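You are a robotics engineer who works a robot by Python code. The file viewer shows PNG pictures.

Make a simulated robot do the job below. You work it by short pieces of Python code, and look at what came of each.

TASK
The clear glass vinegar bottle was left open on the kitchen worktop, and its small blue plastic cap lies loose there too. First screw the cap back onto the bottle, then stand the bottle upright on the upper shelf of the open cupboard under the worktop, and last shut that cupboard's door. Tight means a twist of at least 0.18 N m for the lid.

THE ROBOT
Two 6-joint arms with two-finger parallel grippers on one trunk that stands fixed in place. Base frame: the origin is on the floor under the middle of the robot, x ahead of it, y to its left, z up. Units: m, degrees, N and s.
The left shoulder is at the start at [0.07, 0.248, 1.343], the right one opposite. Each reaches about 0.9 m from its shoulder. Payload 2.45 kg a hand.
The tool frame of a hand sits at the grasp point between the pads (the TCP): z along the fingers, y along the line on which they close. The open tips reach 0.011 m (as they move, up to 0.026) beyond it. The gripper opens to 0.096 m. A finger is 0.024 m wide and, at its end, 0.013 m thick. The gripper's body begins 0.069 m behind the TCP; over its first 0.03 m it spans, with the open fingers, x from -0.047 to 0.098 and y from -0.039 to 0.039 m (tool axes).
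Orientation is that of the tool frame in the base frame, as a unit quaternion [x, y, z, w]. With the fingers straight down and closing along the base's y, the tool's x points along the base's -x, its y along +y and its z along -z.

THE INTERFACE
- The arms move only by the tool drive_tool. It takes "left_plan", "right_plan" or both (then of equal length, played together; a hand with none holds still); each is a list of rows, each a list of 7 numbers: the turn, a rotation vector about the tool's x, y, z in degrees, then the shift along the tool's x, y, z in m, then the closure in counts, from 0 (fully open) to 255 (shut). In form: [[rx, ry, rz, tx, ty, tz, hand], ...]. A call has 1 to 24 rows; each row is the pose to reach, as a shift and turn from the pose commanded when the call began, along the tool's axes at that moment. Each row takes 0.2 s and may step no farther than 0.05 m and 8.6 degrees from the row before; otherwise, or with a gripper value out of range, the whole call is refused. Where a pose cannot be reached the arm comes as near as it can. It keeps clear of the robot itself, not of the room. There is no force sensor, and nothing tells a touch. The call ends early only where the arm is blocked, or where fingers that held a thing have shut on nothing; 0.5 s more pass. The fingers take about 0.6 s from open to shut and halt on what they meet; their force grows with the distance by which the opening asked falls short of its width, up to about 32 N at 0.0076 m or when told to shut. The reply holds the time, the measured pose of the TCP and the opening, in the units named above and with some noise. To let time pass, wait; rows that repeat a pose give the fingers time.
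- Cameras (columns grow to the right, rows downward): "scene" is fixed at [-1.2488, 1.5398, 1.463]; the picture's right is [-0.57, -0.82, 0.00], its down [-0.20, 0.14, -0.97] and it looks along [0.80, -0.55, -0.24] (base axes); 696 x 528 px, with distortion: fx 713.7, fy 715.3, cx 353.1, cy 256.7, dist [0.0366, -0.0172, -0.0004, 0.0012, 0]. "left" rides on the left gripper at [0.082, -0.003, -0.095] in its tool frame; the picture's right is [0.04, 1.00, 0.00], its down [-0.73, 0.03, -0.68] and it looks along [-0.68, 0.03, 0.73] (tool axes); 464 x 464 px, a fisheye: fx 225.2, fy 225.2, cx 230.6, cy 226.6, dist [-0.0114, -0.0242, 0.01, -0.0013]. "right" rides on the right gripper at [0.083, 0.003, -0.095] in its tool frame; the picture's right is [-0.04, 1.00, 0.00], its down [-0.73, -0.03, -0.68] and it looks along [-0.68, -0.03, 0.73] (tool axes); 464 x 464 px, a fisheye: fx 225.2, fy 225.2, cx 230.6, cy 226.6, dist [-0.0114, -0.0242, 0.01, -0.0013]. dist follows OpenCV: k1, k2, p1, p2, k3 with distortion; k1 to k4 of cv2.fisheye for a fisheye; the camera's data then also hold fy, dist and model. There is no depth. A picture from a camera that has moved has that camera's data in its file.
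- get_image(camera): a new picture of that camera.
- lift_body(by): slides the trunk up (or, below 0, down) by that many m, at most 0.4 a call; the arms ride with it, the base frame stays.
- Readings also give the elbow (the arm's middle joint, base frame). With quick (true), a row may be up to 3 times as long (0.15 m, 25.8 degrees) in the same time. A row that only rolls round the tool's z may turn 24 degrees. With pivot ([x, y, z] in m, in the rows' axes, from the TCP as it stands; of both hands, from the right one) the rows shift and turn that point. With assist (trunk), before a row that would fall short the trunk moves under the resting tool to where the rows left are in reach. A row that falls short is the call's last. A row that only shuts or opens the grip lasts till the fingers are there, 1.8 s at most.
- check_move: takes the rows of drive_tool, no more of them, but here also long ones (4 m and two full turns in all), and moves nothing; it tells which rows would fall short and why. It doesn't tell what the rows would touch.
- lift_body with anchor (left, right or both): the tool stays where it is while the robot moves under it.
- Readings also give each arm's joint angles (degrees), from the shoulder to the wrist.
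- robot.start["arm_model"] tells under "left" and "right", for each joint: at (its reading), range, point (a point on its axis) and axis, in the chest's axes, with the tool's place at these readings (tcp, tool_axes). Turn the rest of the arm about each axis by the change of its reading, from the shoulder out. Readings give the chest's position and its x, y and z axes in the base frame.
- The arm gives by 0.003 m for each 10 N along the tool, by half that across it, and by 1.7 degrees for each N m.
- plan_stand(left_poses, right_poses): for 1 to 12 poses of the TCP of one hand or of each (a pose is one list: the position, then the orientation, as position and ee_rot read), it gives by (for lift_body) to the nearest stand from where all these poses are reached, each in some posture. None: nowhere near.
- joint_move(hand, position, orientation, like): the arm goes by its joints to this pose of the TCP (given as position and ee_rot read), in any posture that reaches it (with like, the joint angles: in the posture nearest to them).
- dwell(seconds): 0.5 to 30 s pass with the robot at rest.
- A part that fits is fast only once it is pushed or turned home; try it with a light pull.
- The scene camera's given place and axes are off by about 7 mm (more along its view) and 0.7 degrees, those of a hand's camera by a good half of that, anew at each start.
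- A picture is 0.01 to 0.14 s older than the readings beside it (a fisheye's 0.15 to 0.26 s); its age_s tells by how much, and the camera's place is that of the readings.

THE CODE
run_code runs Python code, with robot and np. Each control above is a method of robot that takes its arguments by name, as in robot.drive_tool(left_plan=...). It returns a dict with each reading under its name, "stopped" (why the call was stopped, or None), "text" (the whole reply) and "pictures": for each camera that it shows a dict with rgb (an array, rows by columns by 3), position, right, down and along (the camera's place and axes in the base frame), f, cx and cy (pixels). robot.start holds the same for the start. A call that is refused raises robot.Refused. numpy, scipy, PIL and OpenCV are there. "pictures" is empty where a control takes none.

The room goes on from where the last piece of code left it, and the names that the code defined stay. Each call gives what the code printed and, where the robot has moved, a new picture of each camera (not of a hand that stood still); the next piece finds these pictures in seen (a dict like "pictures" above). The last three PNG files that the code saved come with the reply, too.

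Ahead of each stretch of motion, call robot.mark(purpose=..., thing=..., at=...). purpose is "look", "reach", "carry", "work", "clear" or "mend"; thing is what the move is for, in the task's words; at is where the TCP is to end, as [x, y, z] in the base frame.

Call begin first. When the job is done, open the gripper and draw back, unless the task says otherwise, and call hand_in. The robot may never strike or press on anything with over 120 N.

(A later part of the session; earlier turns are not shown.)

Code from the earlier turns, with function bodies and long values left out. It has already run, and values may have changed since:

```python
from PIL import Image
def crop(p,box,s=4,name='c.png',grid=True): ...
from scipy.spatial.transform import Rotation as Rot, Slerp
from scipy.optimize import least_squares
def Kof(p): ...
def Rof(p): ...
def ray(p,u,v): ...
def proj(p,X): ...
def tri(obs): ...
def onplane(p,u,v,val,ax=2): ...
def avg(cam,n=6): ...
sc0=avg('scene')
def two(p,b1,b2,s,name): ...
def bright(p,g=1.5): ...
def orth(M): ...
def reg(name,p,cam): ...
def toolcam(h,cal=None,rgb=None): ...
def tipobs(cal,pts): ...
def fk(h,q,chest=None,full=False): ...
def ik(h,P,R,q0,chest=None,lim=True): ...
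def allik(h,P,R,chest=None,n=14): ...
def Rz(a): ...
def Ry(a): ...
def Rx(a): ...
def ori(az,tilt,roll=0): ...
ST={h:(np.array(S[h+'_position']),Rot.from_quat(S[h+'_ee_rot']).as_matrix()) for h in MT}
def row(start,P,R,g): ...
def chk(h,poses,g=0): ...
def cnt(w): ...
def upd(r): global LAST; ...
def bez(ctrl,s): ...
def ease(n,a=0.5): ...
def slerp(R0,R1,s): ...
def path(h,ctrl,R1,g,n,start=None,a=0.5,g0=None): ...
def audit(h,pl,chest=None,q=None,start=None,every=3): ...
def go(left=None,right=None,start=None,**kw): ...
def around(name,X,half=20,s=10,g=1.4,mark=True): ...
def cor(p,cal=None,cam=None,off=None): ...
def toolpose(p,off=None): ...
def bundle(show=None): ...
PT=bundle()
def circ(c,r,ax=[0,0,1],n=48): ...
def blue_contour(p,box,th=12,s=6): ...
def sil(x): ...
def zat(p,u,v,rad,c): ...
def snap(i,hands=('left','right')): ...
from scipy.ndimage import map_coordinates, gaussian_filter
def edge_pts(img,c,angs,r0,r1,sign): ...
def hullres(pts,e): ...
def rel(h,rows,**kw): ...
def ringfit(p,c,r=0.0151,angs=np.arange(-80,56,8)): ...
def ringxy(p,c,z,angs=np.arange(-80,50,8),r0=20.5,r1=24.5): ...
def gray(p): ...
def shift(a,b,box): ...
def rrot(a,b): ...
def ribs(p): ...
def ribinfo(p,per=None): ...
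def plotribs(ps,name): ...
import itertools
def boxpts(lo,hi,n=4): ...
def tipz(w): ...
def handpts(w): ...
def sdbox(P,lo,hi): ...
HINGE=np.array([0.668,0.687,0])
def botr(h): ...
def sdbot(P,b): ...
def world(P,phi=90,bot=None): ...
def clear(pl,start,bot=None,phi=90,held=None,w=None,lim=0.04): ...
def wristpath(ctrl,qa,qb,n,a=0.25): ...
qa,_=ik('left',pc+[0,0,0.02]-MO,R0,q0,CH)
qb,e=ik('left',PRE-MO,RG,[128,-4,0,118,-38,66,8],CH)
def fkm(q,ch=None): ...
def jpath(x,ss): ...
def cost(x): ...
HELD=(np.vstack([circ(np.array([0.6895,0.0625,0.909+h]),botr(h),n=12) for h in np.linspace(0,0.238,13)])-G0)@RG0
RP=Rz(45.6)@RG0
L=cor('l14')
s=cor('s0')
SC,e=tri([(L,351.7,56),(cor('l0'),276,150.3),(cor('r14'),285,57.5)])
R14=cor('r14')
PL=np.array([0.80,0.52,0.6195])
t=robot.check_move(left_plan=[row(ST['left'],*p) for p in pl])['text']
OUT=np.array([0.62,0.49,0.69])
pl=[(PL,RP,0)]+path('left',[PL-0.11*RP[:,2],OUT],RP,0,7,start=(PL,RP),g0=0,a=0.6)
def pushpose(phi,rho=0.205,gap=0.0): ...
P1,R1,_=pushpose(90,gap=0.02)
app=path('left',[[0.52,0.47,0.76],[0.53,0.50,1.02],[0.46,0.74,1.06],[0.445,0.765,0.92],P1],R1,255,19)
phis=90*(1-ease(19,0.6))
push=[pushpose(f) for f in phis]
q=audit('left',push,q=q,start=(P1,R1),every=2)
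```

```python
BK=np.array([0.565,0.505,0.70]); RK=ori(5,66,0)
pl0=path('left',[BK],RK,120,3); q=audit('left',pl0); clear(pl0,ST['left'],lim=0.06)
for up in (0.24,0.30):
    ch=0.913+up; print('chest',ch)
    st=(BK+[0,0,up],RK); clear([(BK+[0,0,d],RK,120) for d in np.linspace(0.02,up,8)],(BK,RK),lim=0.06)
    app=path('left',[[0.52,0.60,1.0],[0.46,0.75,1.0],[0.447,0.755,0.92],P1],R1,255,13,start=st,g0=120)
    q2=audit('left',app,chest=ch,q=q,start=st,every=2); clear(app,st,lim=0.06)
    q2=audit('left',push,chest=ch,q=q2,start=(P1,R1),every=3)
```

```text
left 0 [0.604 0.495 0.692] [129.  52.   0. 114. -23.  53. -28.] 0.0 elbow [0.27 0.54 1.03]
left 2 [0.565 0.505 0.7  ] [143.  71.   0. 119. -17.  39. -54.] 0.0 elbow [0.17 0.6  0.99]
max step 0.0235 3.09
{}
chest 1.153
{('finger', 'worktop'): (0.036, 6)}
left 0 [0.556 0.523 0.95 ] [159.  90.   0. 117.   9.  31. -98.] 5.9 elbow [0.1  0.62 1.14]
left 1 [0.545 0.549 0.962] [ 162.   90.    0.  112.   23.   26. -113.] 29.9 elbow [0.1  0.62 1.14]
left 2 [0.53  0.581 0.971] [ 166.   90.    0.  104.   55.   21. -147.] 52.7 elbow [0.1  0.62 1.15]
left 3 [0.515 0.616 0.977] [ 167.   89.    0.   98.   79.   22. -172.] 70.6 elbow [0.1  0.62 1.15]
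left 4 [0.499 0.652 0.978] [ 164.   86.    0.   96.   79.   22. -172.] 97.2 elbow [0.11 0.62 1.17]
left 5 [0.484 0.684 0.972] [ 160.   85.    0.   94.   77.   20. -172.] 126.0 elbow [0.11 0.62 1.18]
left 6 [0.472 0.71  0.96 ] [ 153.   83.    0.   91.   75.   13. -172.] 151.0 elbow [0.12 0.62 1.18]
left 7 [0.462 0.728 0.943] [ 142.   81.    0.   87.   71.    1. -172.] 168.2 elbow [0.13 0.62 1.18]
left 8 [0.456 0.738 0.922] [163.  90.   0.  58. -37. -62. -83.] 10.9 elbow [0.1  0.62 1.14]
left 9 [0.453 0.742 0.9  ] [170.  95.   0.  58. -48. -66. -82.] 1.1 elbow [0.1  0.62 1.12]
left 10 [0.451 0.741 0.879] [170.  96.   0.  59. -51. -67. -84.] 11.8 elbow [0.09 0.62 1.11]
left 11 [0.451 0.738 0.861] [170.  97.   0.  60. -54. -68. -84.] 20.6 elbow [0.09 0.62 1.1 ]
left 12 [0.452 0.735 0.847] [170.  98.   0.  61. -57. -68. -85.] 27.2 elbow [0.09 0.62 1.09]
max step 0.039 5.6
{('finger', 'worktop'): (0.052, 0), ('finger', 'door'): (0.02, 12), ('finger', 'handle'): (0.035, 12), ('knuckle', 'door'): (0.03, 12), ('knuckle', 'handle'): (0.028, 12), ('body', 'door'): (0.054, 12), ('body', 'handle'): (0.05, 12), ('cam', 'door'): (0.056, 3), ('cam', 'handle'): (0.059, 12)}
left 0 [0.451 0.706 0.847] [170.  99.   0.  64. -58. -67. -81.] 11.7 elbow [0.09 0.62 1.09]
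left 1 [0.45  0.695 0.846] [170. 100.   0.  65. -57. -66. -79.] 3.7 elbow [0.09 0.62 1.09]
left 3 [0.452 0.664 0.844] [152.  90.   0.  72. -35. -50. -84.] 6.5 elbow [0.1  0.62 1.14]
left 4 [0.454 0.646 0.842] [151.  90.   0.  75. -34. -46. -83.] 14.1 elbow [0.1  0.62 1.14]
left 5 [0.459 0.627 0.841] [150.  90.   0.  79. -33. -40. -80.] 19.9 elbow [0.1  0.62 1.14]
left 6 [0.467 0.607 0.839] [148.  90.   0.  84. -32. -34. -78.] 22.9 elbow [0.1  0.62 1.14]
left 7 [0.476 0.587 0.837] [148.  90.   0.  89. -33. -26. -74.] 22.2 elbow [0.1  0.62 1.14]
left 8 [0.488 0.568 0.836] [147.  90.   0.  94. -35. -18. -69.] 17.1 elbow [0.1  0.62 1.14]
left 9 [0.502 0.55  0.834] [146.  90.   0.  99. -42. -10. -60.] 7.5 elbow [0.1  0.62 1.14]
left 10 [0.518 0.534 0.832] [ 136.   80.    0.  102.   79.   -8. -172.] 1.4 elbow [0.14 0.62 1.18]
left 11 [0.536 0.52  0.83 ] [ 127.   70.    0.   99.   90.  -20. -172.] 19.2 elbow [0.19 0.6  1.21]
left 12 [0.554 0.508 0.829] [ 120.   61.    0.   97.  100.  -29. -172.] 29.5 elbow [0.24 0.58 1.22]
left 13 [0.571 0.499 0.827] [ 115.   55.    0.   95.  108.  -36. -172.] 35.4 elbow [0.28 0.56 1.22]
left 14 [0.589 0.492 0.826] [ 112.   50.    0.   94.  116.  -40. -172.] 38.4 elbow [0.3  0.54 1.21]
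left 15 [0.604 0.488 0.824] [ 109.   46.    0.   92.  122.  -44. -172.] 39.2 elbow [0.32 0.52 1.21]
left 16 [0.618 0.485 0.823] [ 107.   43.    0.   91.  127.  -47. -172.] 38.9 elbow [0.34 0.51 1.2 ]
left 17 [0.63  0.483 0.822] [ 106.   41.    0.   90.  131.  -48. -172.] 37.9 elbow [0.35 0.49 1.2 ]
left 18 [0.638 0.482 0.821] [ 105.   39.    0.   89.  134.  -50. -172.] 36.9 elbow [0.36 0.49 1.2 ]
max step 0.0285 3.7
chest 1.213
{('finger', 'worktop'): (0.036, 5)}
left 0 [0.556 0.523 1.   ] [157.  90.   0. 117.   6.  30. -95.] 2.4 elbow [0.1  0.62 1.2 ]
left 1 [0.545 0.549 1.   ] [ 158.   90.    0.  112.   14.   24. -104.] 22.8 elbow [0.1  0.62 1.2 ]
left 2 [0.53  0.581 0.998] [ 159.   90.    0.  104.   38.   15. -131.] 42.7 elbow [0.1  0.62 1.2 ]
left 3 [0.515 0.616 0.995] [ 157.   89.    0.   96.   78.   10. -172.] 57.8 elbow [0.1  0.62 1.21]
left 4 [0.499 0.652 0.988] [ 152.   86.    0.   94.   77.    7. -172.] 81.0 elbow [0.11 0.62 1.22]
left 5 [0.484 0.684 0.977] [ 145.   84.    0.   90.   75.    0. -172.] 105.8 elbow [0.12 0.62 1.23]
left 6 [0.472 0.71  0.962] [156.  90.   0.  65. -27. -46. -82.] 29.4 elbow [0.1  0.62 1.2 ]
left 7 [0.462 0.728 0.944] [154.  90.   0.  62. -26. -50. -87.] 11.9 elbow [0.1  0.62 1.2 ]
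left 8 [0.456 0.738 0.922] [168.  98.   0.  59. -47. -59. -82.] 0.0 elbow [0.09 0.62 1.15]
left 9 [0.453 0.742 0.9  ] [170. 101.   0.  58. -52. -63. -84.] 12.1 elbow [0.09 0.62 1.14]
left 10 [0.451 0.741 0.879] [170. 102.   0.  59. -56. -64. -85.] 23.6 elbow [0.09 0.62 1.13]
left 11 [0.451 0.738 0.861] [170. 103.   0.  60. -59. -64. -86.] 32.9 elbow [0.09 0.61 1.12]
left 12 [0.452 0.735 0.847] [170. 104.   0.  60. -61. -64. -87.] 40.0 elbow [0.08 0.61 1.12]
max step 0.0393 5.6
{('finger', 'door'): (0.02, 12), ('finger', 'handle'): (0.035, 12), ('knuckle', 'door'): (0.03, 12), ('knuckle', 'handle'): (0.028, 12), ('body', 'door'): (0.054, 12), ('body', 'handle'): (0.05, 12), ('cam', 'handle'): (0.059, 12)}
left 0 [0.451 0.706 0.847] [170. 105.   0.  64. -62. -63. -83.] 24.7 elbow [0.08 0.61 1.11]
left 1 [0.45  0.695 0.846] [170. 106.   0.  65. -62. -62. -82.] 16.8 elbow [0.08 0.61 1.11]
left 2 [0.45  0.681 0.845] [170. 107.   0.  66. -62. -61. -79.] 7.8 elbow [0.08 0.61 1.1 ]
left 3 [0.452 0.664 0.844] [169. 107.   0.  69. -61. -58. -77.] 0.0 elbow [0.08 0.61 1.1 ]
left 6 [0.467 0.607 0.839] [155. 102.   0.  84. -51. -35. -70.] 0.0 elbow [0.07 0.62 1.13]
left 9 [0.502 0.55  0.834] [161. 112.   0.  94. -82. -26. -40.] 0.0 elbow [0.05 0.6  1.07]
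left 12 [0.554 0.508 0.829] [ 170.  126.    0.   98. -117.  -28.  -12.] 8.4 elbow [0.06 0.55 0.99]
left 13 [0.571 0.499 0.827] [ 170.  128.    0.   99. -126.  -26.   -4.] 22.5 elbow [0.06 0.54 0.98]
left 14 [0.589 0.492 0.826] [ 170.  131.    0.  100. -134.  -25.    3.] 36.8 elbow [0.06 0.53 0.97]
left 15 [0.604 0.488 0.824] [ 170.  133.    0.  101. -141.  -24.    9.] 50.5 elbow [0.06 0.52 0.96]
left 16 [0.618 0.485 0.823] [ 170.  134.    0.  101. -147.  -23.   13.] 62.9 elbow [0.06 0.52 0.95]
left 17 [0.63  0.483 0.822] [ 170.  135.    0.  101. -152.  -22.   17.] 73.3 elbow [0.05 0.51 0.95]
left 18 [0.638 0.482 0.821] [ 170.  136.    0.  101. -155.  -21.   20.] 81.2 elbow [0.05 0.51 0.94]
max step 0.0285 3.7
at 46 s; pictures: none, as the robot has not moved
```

```python
def pushpose(phi,rho=0.205,gap=0.0,az0=-45,t0=35,az1=0,t1=65):
    s=1-np.clip(phi,0,90)/90; R=ori(az0+(az1-az0)*s,t0+(t1-t0)*s,0); zc=0.825-0.015*s
    n=np.array([-np.cos(np.radians(phi)),np.sin(np.radians(phi)),0]); u=np.array([-np.sin(np.radians(phi)),-np.cos(np.radians(phi)),0])
    P=HINGE+rho*u+[0,0,zc]-0.027*R[:,2]; F=P+handpts(0.0)['finger']@R.T
    return P+n*(gap-((F-HINGE)@n).min()),R,255
MO=np.array([0.004,0.002,-0.002])
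for ch in (1.10,1.16,1.22):
    print('chest',ch)
    for phi,gap in ((90,0.02),(75,0),(60,0),(45,0),(30,0),(15,0),(0,0)):
        P,R,_=pushpose(phi,gap=gap); print(phi,(P-0.2066*R[:,2]).round(2),[q.round(0).tolist() for q in allik('left',P-MO,R,ch,12)])
```

```text
chest 1.1
90 [0.37 0.82 1.02] [[132.0, 74.0, 0.0, 52.0, -7.0, -66.0, -105.0]]
75 [0.35 0.74 1.  ] []
60 [0.34 0.68 0.99] []
45 [0.35 0.62 0.97] []
30 [0.37 0.56 0.95] []
15 [0.41 0.52 0.93] [[128.0, 59.0, 0.0, 107.0, -46.0, 32.0, -22.0], [128.0, 59.0, 0.0, 107.0, 134.0, -32.0, 158.0]]
0 [0.45 0.48 0.91] [[117.0, 43.0, 0.0, 102.0, -35.0, 47.0, -11.0], [117.0, 43.0, 0.0, 102.0, 145.0, -47.0, 169.0]]
chest 1.16
90 [0.37 0.82 1.02] [[110.0, 68.0, 0.0, 47.0, 15.0, -65.0, -118.0]]
75 [0.35 0.74 1.  ] []
60 [0.34 0.68 0.99] []
45 [0.35 0.62 0.97] []
30 [0.37 0.56 0.95] [[125.0, 68.0, 0.0, 102.0, -72.0, 24.0, -10.0], [125.0, 68.0, 0.0, 102.0, 108.0, -24.0, 170.0]]
15 [0.41 0.52 0.93] [[113.0, 51.0, 0.0, 102.0, -51.0, 43.0, -10.0], [113.0, 51.0, 0.0, 102.0, 129.0, -43.0, 170.0]]
0 [0.45 0.48 0.91] [[106.0, 38.0, 0.0, 96.0, -36.0, 54.0, -5.0]]
chest 1.22
90 [0.37 0.82 1.02] [[88.0, 62.0, 0.0, 37.0, -142.0, 69.0, 54.0], [88.0, 62.0, 0.0, 37.0, 38.0, -69.0, -126.0]]
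75 [0.35 0.74 1.  ] [[115.0, 72.0, 0.0, 69.0, -158.0, 43.0, 56.0], [168.0, 108.0, 0.0, 69.0, 118.0, 57.0, 104.0], [115.0, 72.0, 0.0, 69.0, 22.0, -43.0, -124.0], [168.0, 108.0, 0.0, 69.0, -62.0, -57.0, -76.0]]
60 [0.34 0.68 0.99] [[121.0, 76.0, 0.0, 83.0, -149.0, 29.0, 50.0], [157.0, 104.0, 0.0, 83.0, 125.0, 36.0, 111.0], [121.0, 76.0, 0.0, 83.0, 31.0, -29.0, -130.0], [157.0, 104.0, 0.0, 83.0, -55.0, -36.0, -69.0]]
45 [0.35 0.62 0.97] [[115.0, 69.0, 0.0, 92.0, -104.0, 28.0, 16.0], [160.0, 111.0, 0.0, 92.0, 104.0, 28.0, 134.0], [115.0, 69.0, 0.0, 92.0, 76.0, -28.0, -164.0]]
30 [0.37 0.56 0.95] [[107.0, 57.0, 0.0, 96.0, -70.0, 41.0, -1.0], [169.0, 123.0, 0.0, 96.0, 74.0, 29.0, 158.0]]
15 [0.41 0.52 0.93] [[100.0, 44.0, 0.0, 94.0, -50.0, 52.0, -2.0]]
0 [0.45 0.48 0.91] [[95.0, 34.0, 0.0, 88.0, -34.0, 58.0, 2.0]]
at 46 s; pictures: none, as the robot has not moved
```

```python
res=[]
for ch,az0,t0,az1 in itertools.product((1.22,1.24,1.26),(-35,-45),(35,45),(-15,0)):
    q=np.array([95,34,0,88,-34,58,2.]); Q=[]; E=0
    for phi,gap in ((0,0),(15,0),(30,0),(45,0),(60,0),(70,0),(80,0),(90,0),(90,0.02)):
        P,R,_=pushpose(phi,gap=gap,az0=az0,t0=t0,az1=az1); q,e=ik('left',P-MO,R,q,ch); Q.append(q); E=max(E,e)
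    Q=np.array(Q); print(ch,az0,t0,az1,'err',round(E,1),'j2max',Q[:,1].max().round(),'elb min',Q[:,3].min().round(),'j5min',Q[:,4].min().round(),'j6min',Q[:,5].min().round())
```

```text
1.22 -35 35 -15 err 0.0 j2max 78.0 elb min 50.0 j5min -164.0 j6min 26.0
1.22 -35 35 0 err 3.0 j2max 81.0 elb min 50.0 j5min -164.0 j6min 19.0
1.22 -35 45 -15 err 0.0 j2max 76.0 elb min 43.0 j5min -141.0 j6min 36.0
1.22 -35 45 0 err 0.0 j2max 79.0 elb min 43.0 j5min -143.0 j6min 29.0
1.22 -45 35 -15 err 0.0 j2max 72.0 elb min 37.0 j5min -155.0 j6min 34.0
1.22 -45 35 0 err 0.0 j2max 76.0 elb min 37.0 j5min -158.0 j6min 28.0
1.22 -45 45 -15 err 0.0 j2max 71.0 elb min 17.0 j5min -138.0 j6min 42.0
1.22 -45 45 0 err 0.0 j2max 74.0 elb min 17.0 j5min -139.0 j6min 37.0
1.24 -35 35 -15 err 0.0 j2max 72.0 elb min 46.0 j5min -149.0 j6min 32.0
1.24 -35 35 0 err 0.0 j2max 74.0 elb min 46.0 j5min -149.0 j6min 26.0
1.24 -35 45 -15 err 0.0 j2max 70.0 elb min 38.0 j5min -130.0 j6min 42.0
1.24 -35 45 0 err 0.0 j2max 72.0 elb min 38.0 j5min -130.0 j6min 37.0
1.24 -45 35 -15 err 0.0 j2max 68.0 elb min 32.0 j5min -146.0 j6min 39.0
1.24 -45 35 0 err 0.0 j2max 70.0 elb min 32.0 j5min -146.0 j6min 34.0
1.24 -45 45 -15 err 4.9 j2max 66.0 elb min 10.0 j5min -129.0 j6min 47.0
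1.24 -45 45 0 err 4.9 j2max 69.0 elb min 10.0 j5min -130.0 j6min 43.0
1.26 -35 35 -15 err 0.0 j2max 68.0 elb min 42.0 j5min -138.0 j6min 37.0
1.26 -35 35 0 err 0.0 j2max 69.0 elb min 42.0 j5min -138.0 j6min 32.0
1.26 -35 45 -15 err 0.0 j2max 66.0 elb min 32.0 j5min -122.0 j6min 48.0
1.26 -35 45 0 err 0.0 j2max 67.0 elb min 32.0 j5min -122.0 j6min 44.0
1.26 -45 35 -15 err 0.0 j2max 65.0 elb min 24.0 j5min -138.0 j6min 43.0
1.26 -45 35 0 err 0.0 j2max 66.0 elb min 24.0 j5min -138.0 j6min 38.0
1.26 -45 45 -15 err 10.9 j2max 63.0 elb min 10.0 j5min -122.0 j6min 51.0
1.26 -45 45 0 err 10.9 j2max 64.0 elb min 10.0 j5min -122.0 j6min 48.0
at 46 s; pictures: none, as the robot has not moved
```

```python
CH=1.26; PP=dict(rho=0.20,az0=-37,t0=42,az1=-10,t1=65)
P1,R1,_=pushpose(90,gap=0.018,**PP); q1,e=ik('left',P1-MO,R1,[90,60,0,37,-130,69,50],CH); print(P1,q1,e)
BK=np.array([0.565,0.50,0.695]); RK=ori(8,70,0)
pl0=path('left',[BK],RK,100,3); q=audit('left',pl0); up=CH-0.913
clear([(BK+[0,0,d],RK,100) for d in np.linspace(0.02,up,12)],(BK,RK),lim=0.06)
st=(BK+[0,0,up],RK)
def mkapp(st): return path('left',[[0.565,0.60,0.99],[0.51,0.76,0.98],[0.452,0.745,0.90],P1],R1,255,14,start=st,g0=100)
app=mkapp(st)
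q2=audit('left',app,chest=CH,q=q,start=st,every=1); clear(app,st,lim=0.06)
phis=90*(1-ease(19,0.6)); push=[pushpose(f,**PP) for f in phis]
q2=audit('left',push,chest=CH,q=q2,start=(P1,R1),every=2); clear(push,(P1,R1),phi=phis,lim=0.06)
```

```text
[0.4536 0.7324 0.8451] [  72.3834   59.3681    0.       31.2606 -118.421    72.1117   51.3038] 4.454646879954874e-12
left 0 [0.604 0.494 0.691] [127.  51.   0. 115. -23.  56. -26.] 0.0 elbow [0.28 0.54 1.03]
left 2 [0.565 0.5   0.695] [136.  65.   0. 120. -24.  50. -42.] 0.0 elbow [0.2  0.59 1.01]
max step 0.0228 1.06
{('finger', 'worktop'): (0.035, 6)}
left 0 [0.564 0.518 1.033] [138.  70.   0. 117. -26.  43. -46.] 0.0 elbow [0.18 0.6  1.33]
left 1 [0.562 0.542 1.023] [142.  78.   0. 112. -27.  32. -53.] 0.0 elbow [0.14 0.62 1.3 ]
left 2 [0.557 0.572 1.012] [151.  90.   0. 106. -13.  18. -79.] 2.8 elbow [0.1  0.62 1.25]
left 3 [0.549 0.606 1.001] [150.  90.   0.  98. -25.   7. -69.] 9.8 elbow [0.1  0.62 1.24]
left 4 [0.537 0.64  0.988] [ 149.   90.    0.   90.   21.   -6. -117.] 11.5 elbow [0.1  0.62 1.24]
left 5 [0.524 0.672 0.974] [ 147.   90.    0.   82.    3.  -16. -101.] 7.1 elbow [0.1  0.62 1.24]
left 6 [0.509 0.698 0.958] [ 138.   85.    0.   75.   18.  -26. -113.] 0.0 elbow [0.11 0.62 1.26]
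left 7 [0.494 0.718 0.94 ] [ 122.   77.    0.   66.   37.  -39. -125.] 0.0 elbow [0.16 0.61 1.28]
left 8 [0.481 0.731 0.921] [ 110.   72.    0.   59.   45.  -49. -128.] 0.0 elbow [0.19 0.61 1.27]
left 9 [0.469 0.737 0.902] [  99.   69.    0.   52.   50.  -57. -130.] 0.0 elbow [0.21 0.6  1.25]
left 10 [0.461 0.738 0.884] [  90.   66.    0.   46.   54.  -62. -130.] 0.0 elbow [0.23 0.59 1.23]
left 11 [0.456 0.737 0.868] [  83.   63.    0.   41.   57.  -67. -130.] 0.0 elbow [0.24 0.58 1.21]
left 12 [0.454 0.735 0.855] [  77.   61.    0.   36.   60.  -70. -130.] 0.0 elbow [0.24 0.58 1.19]
left 13 [0.454 0.732 0.845] [  72.   59.    0.   31.   61.  -72. -129.] 0.0 elbow [0.24 0.57 1.17]
max step 0.0381 4.68
{('finger', 'door'): (0.018, 13), ('finger', 'handle'): (0.033, 13), ('knuckle', 'door'): (0.028, 13), ('knuckle', 'handle'): (0.026, 13), ('body', 'door'): (0.047, 13), ('body', 'handle'): (0.038, 13), ('cam', 'door'): (0.042, 6), ('cam', 'handle'): (0.044, 13)}
left 0 [0.453 0.706 0.844] [  85.   62.    0.   47.   55.  -63. -134.] 0.0 elbow [0.24 0.58 1.21]
left 2 [0.452 0.681 0.843] [  92.   64.    0.   57.   54.  -56. -138.] 0.0 elbow [0.24 0.59 1.23]
left 4 [0.457 0.648 0.84 ] [  97.   66.    0.   68.   57.  -49. -144.] 0.0 elbow [0.23 0.59 1.25]
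left 6 [0.469 0.609 0.838] [ 100.   65.    0.   76.   68.  -45. -154.] 0.0 elbow [0.23 0.59 1.26]
left 8 [0.491 0.571 0.834] [  99.   61.    0.   82.   84.  -45. -164.] 0.0 elbow [0.26 0.57 1.26]
left 10 [0.522 0.539 0.831] [  96.   54.    0.   85.  100.  -49. -171.] 0.0 elbow [0.29 0.55 1.25]
left 11 [0.539 0.525 0.83 ] [  94.   50.    0.   85.  106.  -52. -172.] 1.5 elbow [0.31 0.54 1.25]
left 12 [0.557 0.515 0.828] [  93.   47.    0.   84.  111.  -54. -172.] 2.5 elbow [0.33 0.52 1.24]
left 13 [0.575 0.506 0.827] [  91.   44.    0.   83.  116.  -56. -172.] 1.8 elbow [0.34 0.51 1.23]
left 14 [0.592 0.5   0.825] [  90.   41.    0.   82.  121.  -57. -172.] 0.0 elbow [0.35 0.49 1.23]
left 16 [0.619 0.493 0.823] [  88.   37.    0.   78.  127.  -58. -170.] 0.0 elbow [0.37 0.47 1.22]
left 18 [0.636 0.491 0.821] [  86.   34.    0.   75.  130.  -59. -169.] 0.0 elbow [0.38 0.46 1.21]
max step 0.0263 2.43
{('finger', 'worktop'): (0.036, 18), ('finger', 'rail'): (0.034, 18), ('finger', 'door'): (-0.0, 16), ('finger', 'handle'): (0.033, 1), ('knuckle', 'worktop'): (0.031, 18), ('knuckle', 'rail'): (0.052, 18), ('knuckle', 'door'): (0.011, 0), ('knuckle', 'handle'): (0.024, 3), ('body', 'worktop'): (0.03, 18), ('body', 'door'): (0.033, 0), ('body', 'handle'): (0.029, 4), ('cam', 'handle'): (0.032, 0)}
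at 46 s; pictures: none, as the robot has not moved
```

```python
def fitapp(qa_,qb_):
    global qa,qb
    qa,qb=qa_.copy(),qb_.copy(); ss=np.linspace(0,1,21); HPc=np.vstack(list(handpts(0.0).values()))
    def cost(x):
        Q=jpath(x,ss); F=[fkm(q) for q in Q]; r=list(x*0.03)
        for s,q,(P,R) in zip(ss,Q,F):
            W=world(P+HPc@R.T); need=min(0.045,0.018+0.15*(1-s))
            r+=[max(0,need-min(W[k].min() for k in('door','handle','worktop')))*1000,max(0,q[1]-70)*2,max(0,30-q[3])*2,max(0,35-q[5])]
        for a,b in zip(F[:-1],F[1:]): r+=[np.linalg.norm(a[0]-b[0])*200,np.degrees(Rot.from_matrix(a[1].T@b[1]).magnitude())*0.8]
        return r
    sol=least_squares(cost,np.zeros(12),max_nfev=30)
    fine=np.linspace(0,1,201); F=[fkm(q) for q in jpath(sol.x,fine)]
    cum=np.concatenate([[0],np.cumsum([max(np.degrees(Rot.from_matrix(a[1].T@b[1]).magnitude())/8,np.linalg.norm(a[0]-b[0])/0.042) for a,b in zip(F[:-1],F[1:])])])
    N=int(np.ceil(cum[-1]*1.25)); sN=np.interp(ease(N,0.5)*cum[-1],cum,fine); Q=jpath(sol.x,sN)
    return [(*fkm(q),min(255,100+60*(i+1))) for i,q in enumerate(Q)]
app=fitapp(q,q1)
q2=audit('left',app,chest=CH,q=q,start=st,every=1); clear(app,st,lim=0.06)
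q2=audit('left',push,chest=CH,q=q2,start=(P1,R1),every=3)
```

```text
left 0 [0.574 0.514 1.03 ] [133.  66.   0. 115. -33.  46. -35.] 0.0 elbow [0.2  0.59 1.34]
left 1 [0.582 0.537 1.017] [131.  67.   0. 108. -46.  41. -24.] 0.0 elbow [0.2  0.59 1.33]
left 2 [0.586 0.568 1.005] [128.  68.   0.  99. -63.  37. -10.] 0.0 elbow [0.2  0.6  1.32]
left 3 [0.584 0.604 0.997] [126.  69.   0.  90. -82.  35.   5.] 0.0 elbow [0.2  0.6  1.31]
left 4 [0.577 0.643 0.991] [ 124.   70.    0.   81. -100.   35.   20.] 0.0 elbow [0.19 0.6  1.31]
left 5 [0.563 0.68  0.98 ] [ 120.   70.    0.   72. -116.   39.   35.] 0.0 elbow [0.2 0.6 1.3]
left 6 [0.541 0.711 0.964] [ 115.   69.    0.   62. -127.   44.   46.] 0.0 elbow [0.21 0.6  1.29]
left 7 [0.517 0.733 0.941] [ 107.   67.    0.   54. -131.   51.   52.] 0.0 elbow [0.22 0.59 1.27]
left 8 [0.494 0.744 0.914] [  97.   65.    0.   46. -131.   59.   55.] 0.0 elbow [0.23 0.59 1.25]
left 9 [0.476 0.744 0.886] [  86.   63.    0.   39. -127.   65.   54.] 0.0 elbow [0.24 0.58 1.22]
left 10 [0.463 0.739 0.862] [  78.   61.    0.   34. -122.   69.   53.] 0.0 elbow [0.24 0.58 1.19]
left 11 [0.454 0.732 0.845] [  72.   59.    0.   31. -118.   72.   51.] 0.0 elbow [0.24 0.57 1.17]
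max step 0.0413 7.14
{('finger', 'door'): (0.018, 11), ('finger', 'handle'): (0.033, 11), ('knuckle', 'door'): (0.028, 11), ('knuckle', 'handle'): (0.026, 11), ('body', 'door'): (0.047, 11), ('body', 'handle'): (0.038, 11), ('cam', 'door'): (0.044, 5), ('cam', 'handle'): (0.044, 11)}
left 0 [0.453 0.706 0.844] [  85.   62.    0.   47. -125.   63.   46.] 0.0 elbow [0.24 0.58 1.21]
left 3 [0.454 0.665 0.842] [  95.   65.    0.   62. -125.   53.   39.] 0.0 elbow [0.23 0.59 1.24]
left 6 [0.469 0.609 0.838] [ 100.   65.    0.   76. -112.   45.   26.] 0.0 elbow [0.23 0.59 1.26]
left 9 [0.506 0.554 0.833] [ 97.  57.   0.  84. -88.  47.  12.] 0.0 elbow [0.27 0.56 1.26]
left 12 [0.557 0.515 0.828] [ 93.  47.   0.  85. -68.  54.   7.] 0.0 elbow [0.33 0.52 1.24]
left 15 [0.606 0.496 0.824] [ 89.  39.   0.  80. -56.  58.   9.] 0.0 elbow [0.36 0.48 1.22]
left 18 [0.636 0.491 0.821] [ 86.  34.   0.  75. -50.  59.  11.] 0.0 elbow [0.38 0.46 1.21]
max step 0.0263 2.43
at 46 s; pictures: none, as the robot has not moved
```

```python
robot.mark(purpose='reach',thing="cupboard's door",at=P1.tolist())
ST['left']=(0.5*(ST['left'][0]+toolpose('l16')[0]),ST['left'][1])
r=go(path('left',[BK-[0.003,0,0]],RK,100,3))
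snap(17,('left',))
if r['stopped'] is None and ST['left'][0][0]<0.57:
    r=upd(robot.lift_body(by=0.347)); print(r['text'])
    t=robot.check_move(left_plan=[row(ST['left'],*p) for p in app+push[::2]])['text']; print(t)
    if 'every row' in t and r['stopped'] is None:
        r=go(app); snap(18)
        crop(bright(s18),(170,230,330,400),6,'a.png'); crop(bright(l18),(0,0,464,464),2,'b.png')
```

```text
left err [0.001  0.0009 0.0005] [ 0.05 -0.08 -0.27]
clock: 47.2
left_position: [0.563, 0.5009, 0.6955]
left_ee_rot: [-0.055, 0.817, 0.039, 0.573]
left_grip_width: 0.0588
left_joint angles: [136.2, 66.0, 0.0, 120.0, -24.3, 49.8, -42.9]
left_elbow: [0.197, 0.5914, 1.0029]
right_position: [0.6078, -0.1285, 0.767]
right_ee_rot: [-0.429, 0.636, 0.361, 0.531]
right_grip_width: 0.0955
right_joint angles: [122.9, 12.0, 0.0, 103.1, 95.8, -70.7, -161.4]
right_elbow: [0.3985, -0.3272, 1.0899]
left joints allow a turn about the tool's z of: [130.0, -210.0]
trunk travel left (down, up): [-0.397, 0.443]
chest position: [0.003, 0.0007, 0.9133]
chest axes: [[1.0, -0.0003, -0.0037], [0.0003, 1.0, -0.0011], [0.0037, 0.0011, 1.0]]
l17 [0.5612 0.5    0.6955] tool z [ 0.9315  0.1295 -0.3399]
clock: 51.7
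left_position: [0.5632, 0.5022, 1.0417]
left_ee_rot: [-0.055, 0.817, 0.039, 0.573]
left_grip_width: 0.0588
left_joint angles: [136.4, 66.6, 0.0, 120.1, -24.5, 49.7, -43.2]
left_elbow: [0.1955, 0.5964, 1.3466]
right_position: [0.6093, -0.1278, 1.1136]
right_ee_rot: [-0.429, 0.635, 0.361, 0.531]
right_grip_width: 0.0955
right_joint angles: [122.9, 12.0, 0.0, 103.3, 95.8, -70.7, -161.6]
right_elbow: [0.3931, -0.3252, 1.4324]
trunk travel left (down, up): [-0.744, 0.096]
chest position: [0.0044, 0.001, 1.261]
chest axes: [[1.0, 0.0, -0.0036], [0.0, 1.0, -0.001], [0.0036, 0.001, 1.0]]
every row is in reach
left err [-0.0009 -0.0001  0.0022] [0.24 0.31 0.21]
clock: 55.3
left_position: [0.4527, 0.7323, 0.8473]
left_ee_rot: [0.295, 0.887, -0.112, 0.337]
left_grip_width: 0.0
left_joint angles: [75.3, 60.0, 0.0, 34.0, -120.5, 70.5, 50.5]
left_elbow: [0.2437, 0.5719, 1.1851]
right_position: [0.6095, -0.1272, 1.1149]
right_ee_rot: [-0.429, 0.635, 0.361, 0.531]
right_grip_width: 0.0955
right_joint angles: [123.1, 12.2, 0.0, 103.3, 95.6, -70.6, -161.5]
right_elbow: [0.3945, -0.3286, 1.4356]
left joints allow a turn about the tool's z of: [220.0, -120.0]
trunk travel left (down, up): [-0.744, 0.096]
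chest position: [0.0051, 0.0027, 1.2604]
chest axes: [[1.0, 0.0, -0.0037], [0.0, 1.0, -0.0018], [0.0037, 0.0018, 1.0]]
l18 [0.4522 0.73   0.8487] tool z [ 0.5353 -0.3986 -0.7447]
r18 [ 0.6089 -0.1284  1.1152] tool z [ 0.3684  0.9127 -0.1768]
at 55 s; pictures: scene, right, left, a.png, b.png
```

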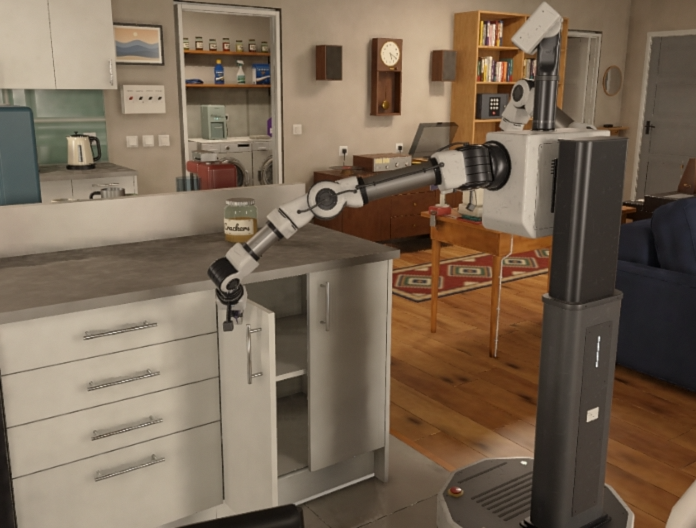

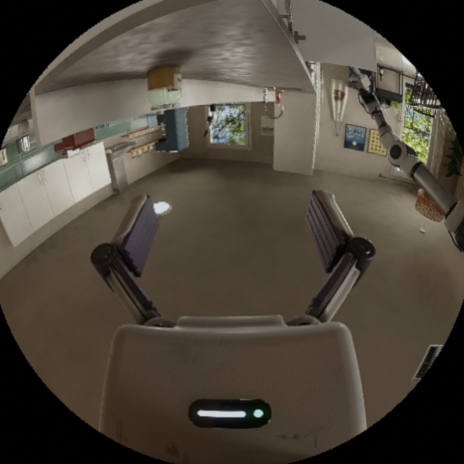

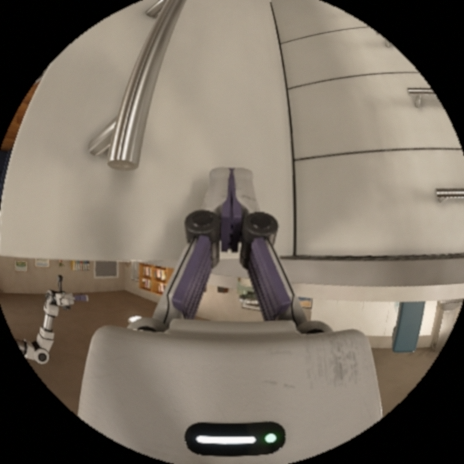

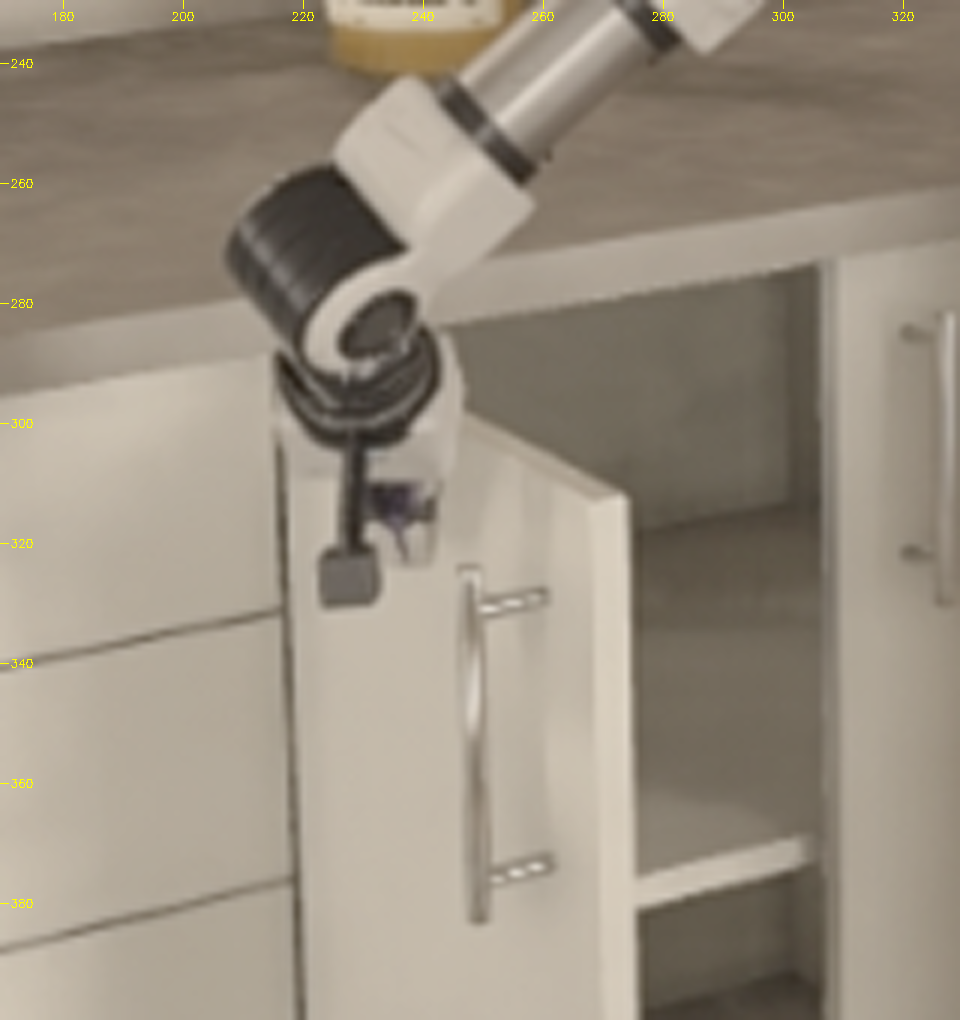

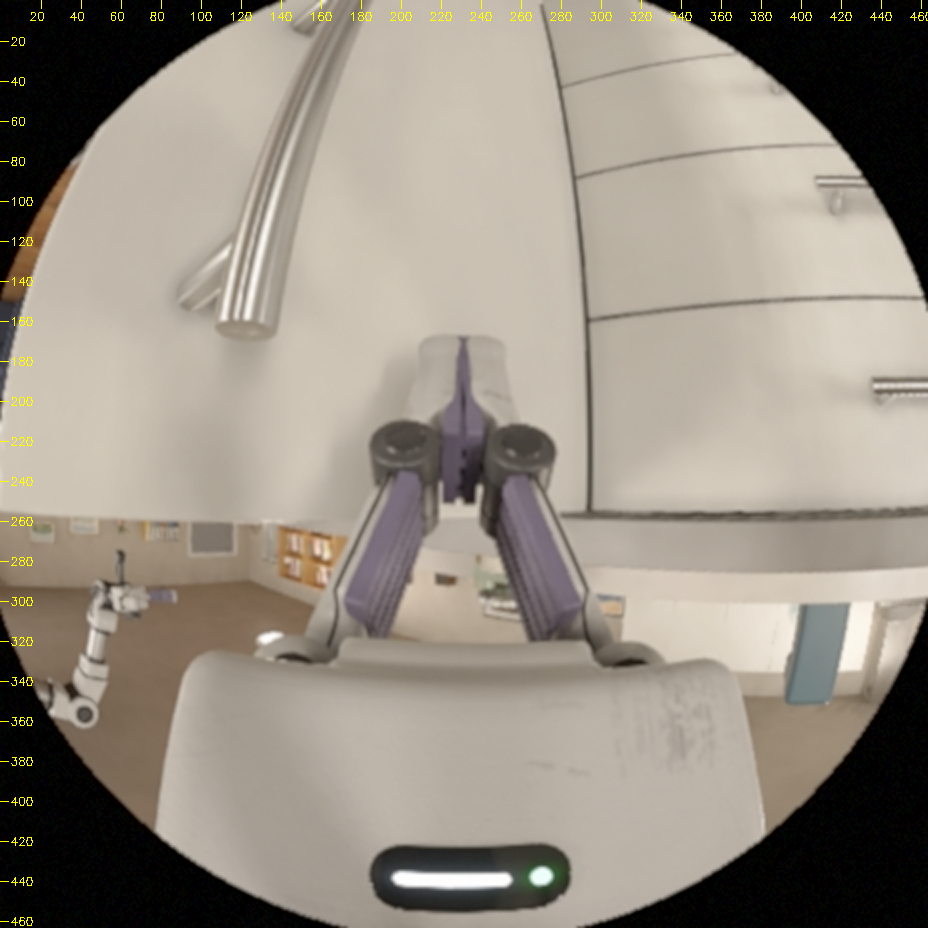

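```python
print('drawer corner',tri([(cor('l18'),293.5,159.5),(cor('s0'),216.7,331.3)]),'right door post',tri([(cor('l14'),69,167),(cor('r14'),277,94.3),(cor('s0'),321,321.7)]))
phis=90*(1-ease(21,0.75)); push=[pushpose(90,gap=0.006,**PP)]+[pushpose(f,gap=-0.002*(1-f/90),**PP) for f in phis]
st={'left':(0.5*(ST['left'][0]+toolpose('l18')[0]),ST['left'][1])}
t=robot.check_move(left_plan=[row(st['left'],*p) for p in push])['text']; print(t)
if 'every row' in t:
    robot.mark(purpose='work',thing="shut the cupboard's door",at=push[-1][0].tolist())
    r=go(push,start=st); snap(19)
    crop(bright(s19),(190,240,420,528),4,'a.png'); crop(bright(l19),(0,0,464,464),2,'b.png')
```

```text
drawer corner (array([0.703 , 0.6789, 0.7169]), [[-0.0, -0.1], [-0.0, -0.0]]) right door post (array([0.6705, 0.3197, 0.689 ]), [[-2.0, -1.1], [0.3, 0.4], [-0.7, -0.3]])
every row is in reach
left err [ 0.0014  0.0012 -0.0002] [-0.21  0.03 -0.34]
clock: 60.9
left_position: [0.6399, 0.4924, 0.8212]
left_ee_rot: [0.075, 0.84, -0.05, 0.535]
left_grip_width: 0.0
left_joint angles: [86.1, 34.5, 0.0, 74.3, -50.4, 58.3, 12.3]
left_elbow: [0.3771, 0.4616, 1.2104]
right_position: [0.6095, -0.1273, 1.1149]
right_ee_rot: [-0.429, 0.635, 0.361, 0.531]
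right_grip_width: 0.0955
right_joint angles: [123.2, 12.1, 0.0, 103.6, 95.8, -70.6, -161.6]
right_elbow: [0.3923, -0.3239, 1.4351]
left joints allow a turn about the tool's z of: [180.0, -160.0]
trunk travel left (down, up): [-0.744, 0.096]
chest position: [0.0053, 0.0015, 1.261]
chest axes: [[1.0, 0.0, -0.0043], [0.0, 1.0, -0.0009], [0.0043, 0.0009, 1.0]]
l19 [0.6381 0.4923 0.8218] tool z [ 0.8915 -0.1623 -0.423 ]
r19 [ 0.6089 -0.1286  1.1152] tool z [ 0.3685  0.9127 -0.1769]
at 61 s; pictures: scene, left, a.png, b.png
```

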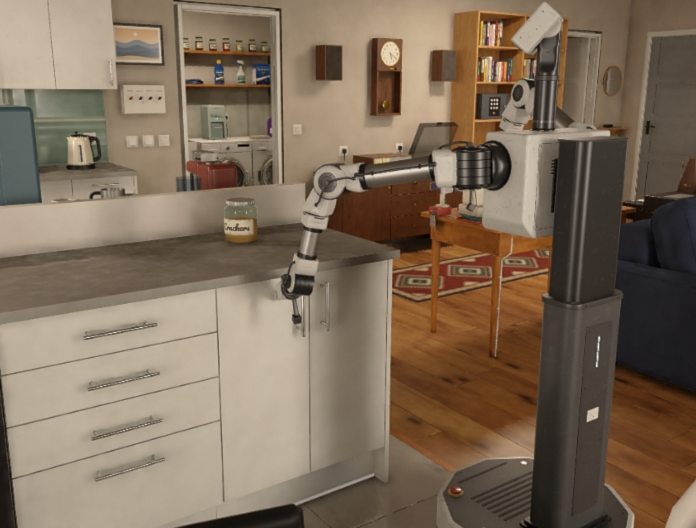

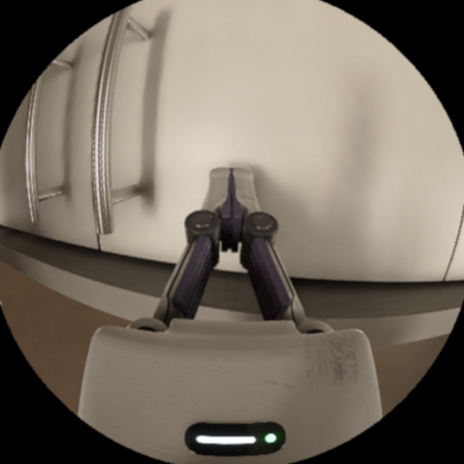

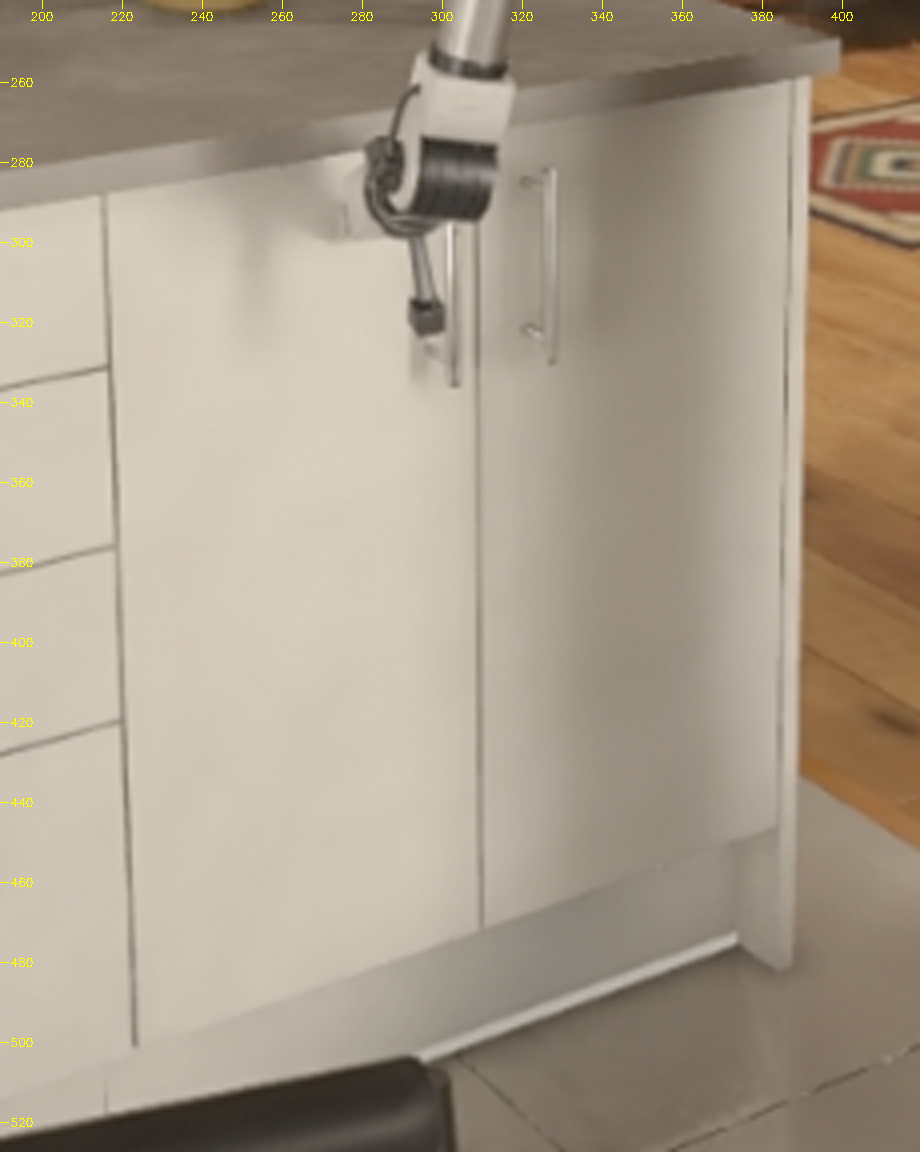

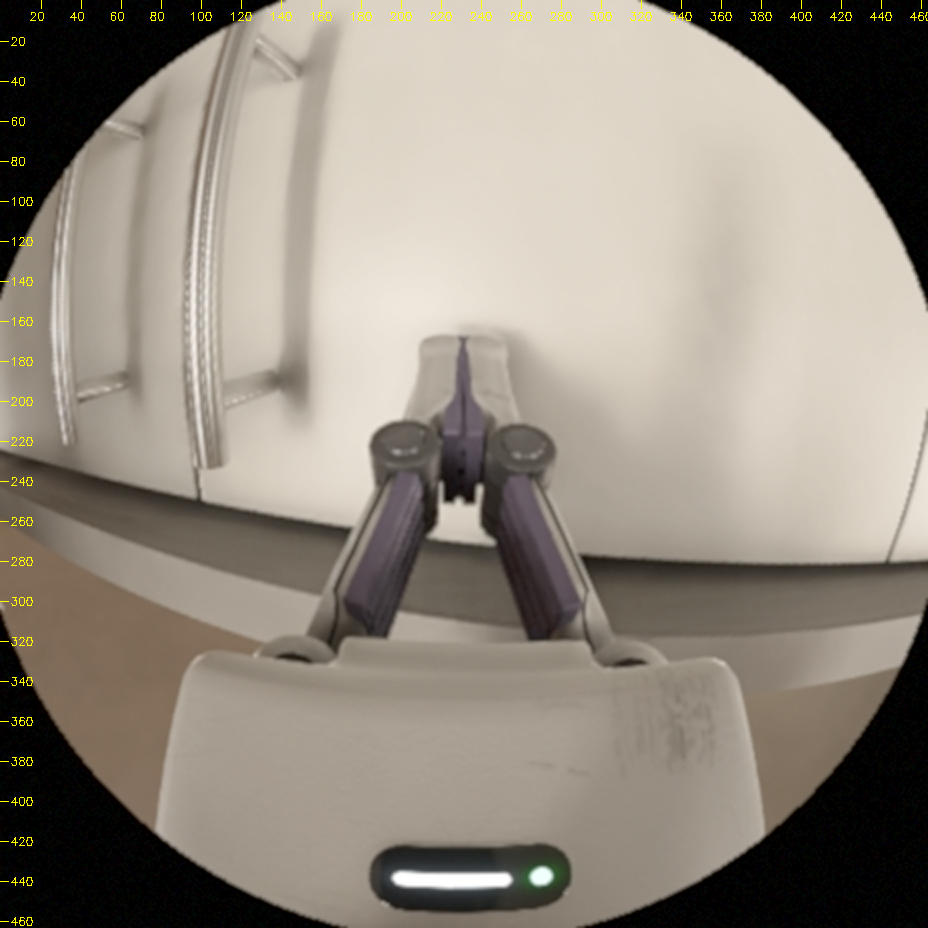

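```python
Image.fromarray(np.hstack([crop(l19,(70,220,130,280),12,None),crop(bright(s19),(290,450,330,490),18,None)])).save('a.png')
L=cor('l19'); g=gray(l19)
for u in (50,65,80,90,108,120,140,160):
    v0=int(225+u*0.25); col=g[v0-8:v0+8,u-1:u+2].mean(1); vv=np.arange(0,15,0.05); c=map_coordinates(col,[vv],order=3); v=v0-8+vv[np.argmin(np.gradient(c))]
    print(u,round(v,1),onplane(L,u,v,0.669,0))
```

```text
50 238.3 [0.669  0.2879 0.8709]
65 241.8 [0.669  0.3183 0.8707]
80 245.2 [0.669  0.3435 0.8707]
90 247.2 [0.669  0.3583 0.8705]
108 251.4 [0.669  0.3814 0.8711]
120 254.0 [0.669  0.3951 0.8713]
140 257.6 [0.669  0.4158 0.8713]
160 261.0 [0.669  0.4342 0.8712]
at 61 s; pictures: a.png
```

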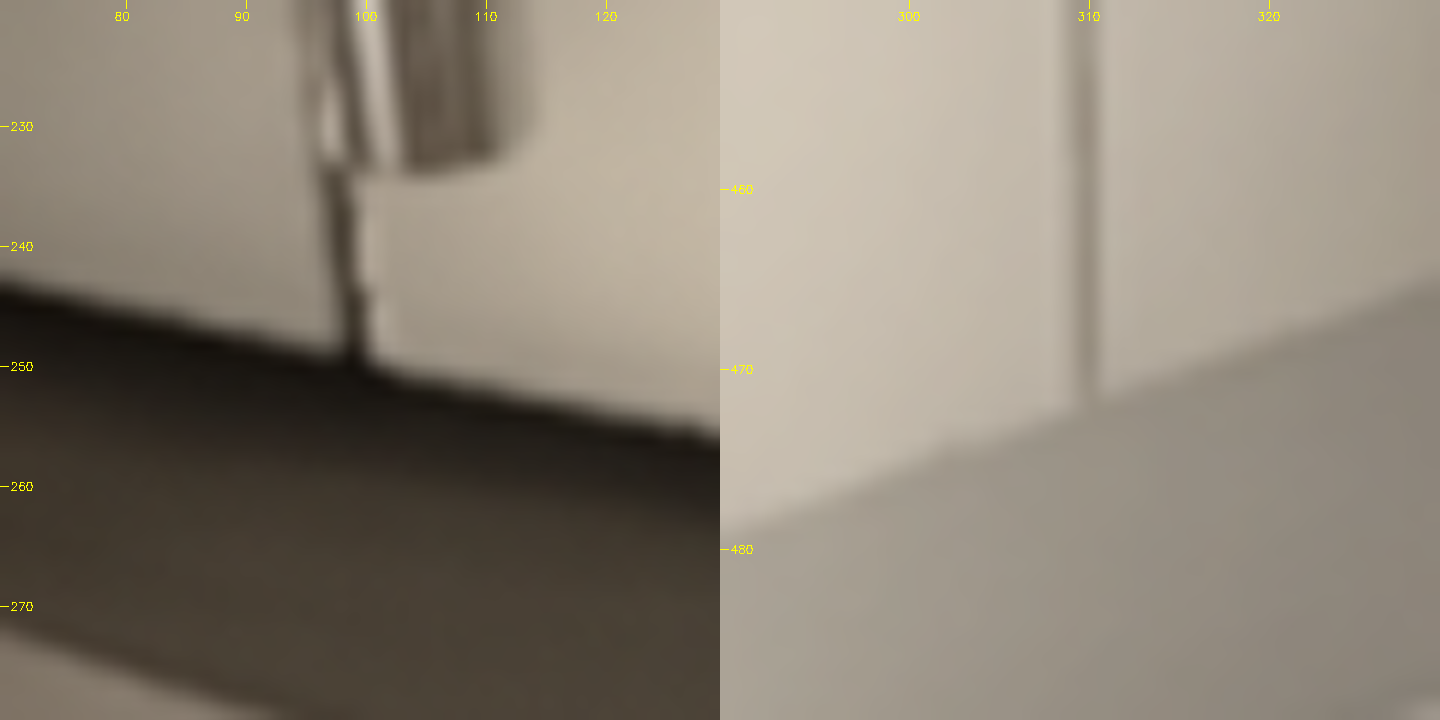

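```python
p,R=ST['left']; END=p+np.array([-0.11,-0.005,0.035])
pl=path('left',[END],R,255,6,a=0.8); pl=[(P,RR,g) for (P,RR,_),g in zip(pl,(255,255,170,80,0,0))]
audit('left',pl); clear(pl[1:],pl[0][:2],phi=0,lim=0.05)
robot.mark(purpose='clear',thing="cupboard's door",at=END.tolist())
r=go(pl); snap(20)
crop(bright(s20),(190,180,420,528),3,'a.png')
print('jar shift px',shift(sc0,s20,(218,192,262,246)))
```

```text
left 0 [0.63  0.492 0.824] [ 87.  35.   0.  77. -50.  59.  11.] 0.0 elbow [0.37 0.46 1.21]
left 3 [0.56  0.489 0.847] [ 94.  44.   0.  93. -54.  63.  -2.] 0.0 elbow [0.34 0.51 1.25]
left 5 [0.53  0.487 0.856] [ 96.  49.   0.  99. -56.  63.  -7.] 0.0 elbow [0.32 0.53 1.26]
max step 0.0261 0
{('finger', 'worktop'): (0.036, 0), ('finger', 'rail'): (0.042, 0), ('finger', 'door'): (0.017, 0), ('finger', 'handle'): (0.04, 1), ('knuckle', 'worktop'): (0.032, 0), ('body', 'worktop'): (0.046, 0)}
left err [-0.0012 -0.0019  0.0009] [ 0.19 -0.02  0.12]
clock: 62.4
left_position: [0.5287, 0.4855, 0.8571]
left_ee_rot: [0.075, 0.84, -0.048, 0.535]
left_grip_width: 0.0957
left_joint angles: [96.6, 49.2, 0.0, 99.2, -55.8, 63.6, -7.6]
left_elbow: [0.32, 0.5321, 1.2585]
right_position: [0.6093, -0.1272, 1.1151]
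right_ee_rot: [-0.429, 0.636, 0.36, 0.531]
right_grip_width: 0.0955
right_joint angles: [123.1, 12.1, 0.0, 103.4, 95.7, -70.6, -161.5]
right_elbow: [0.3942, -0.3258, 1.4355]
left joints allow a turn about the tool's z of: [160.0, -180.0]
trunk travel left (down, up): [-0.744, 0.096]
chest position: [0.0044, 0.0013, 1.259]
chest axes: [[1.0, -0.0001, -0.0036], [0.0001, 1.0, -0.0012], [0.0036, 0.0012, 1.0]]
l20 [0.5279 0.4838 0.8576] tool z [ 0.8923 -0.1601 -0.4221]
r20 [ 0.6088 -0.1285  1.1153] tool z [ 0.3684  0.9128 -0.1766]
jar shift px [-0.0494  0.0146]
at 62 s; pictures: scene, left, a.png
```

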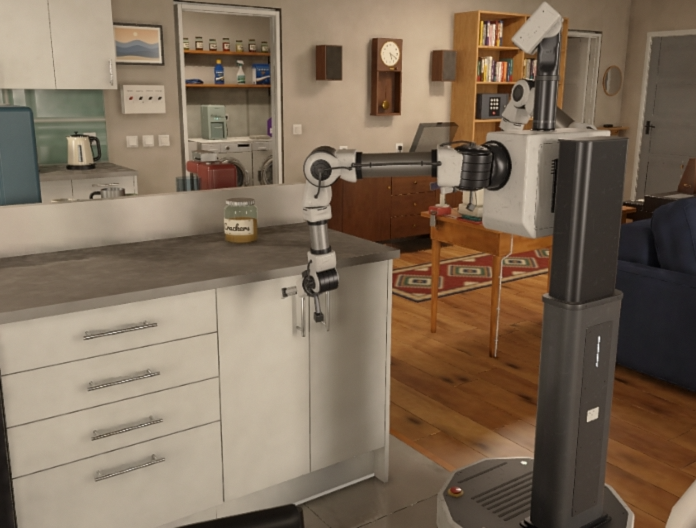

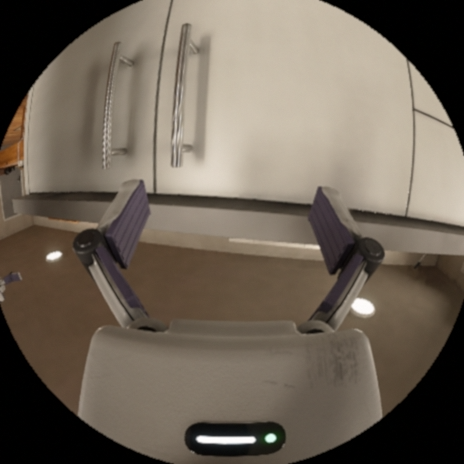

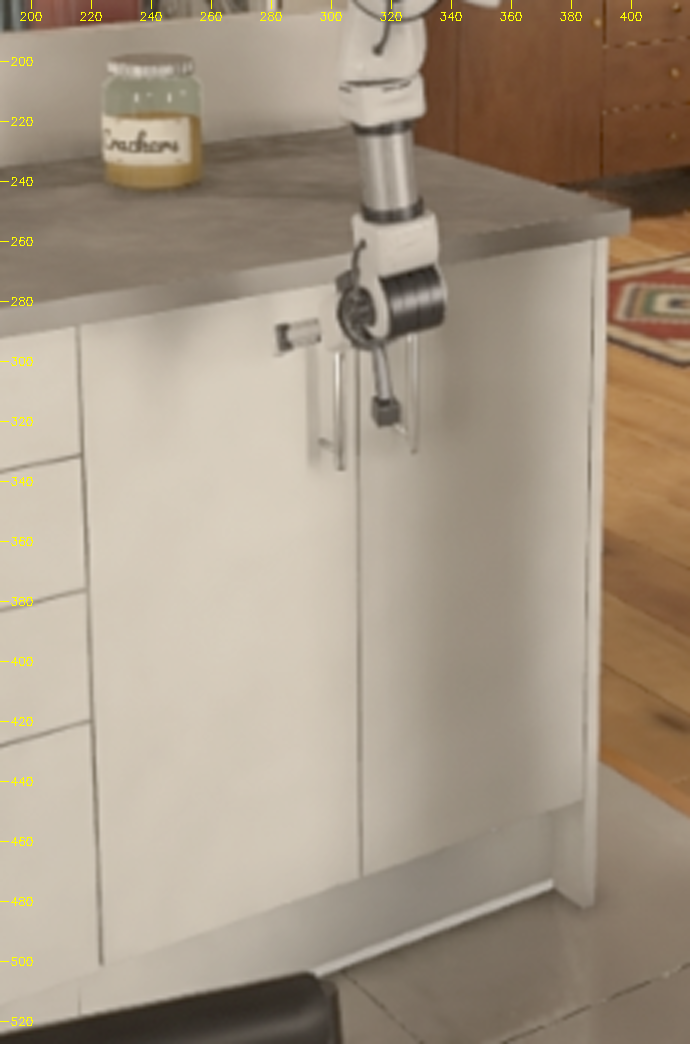

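Request:
hand_in()

```text
Handed in.
```

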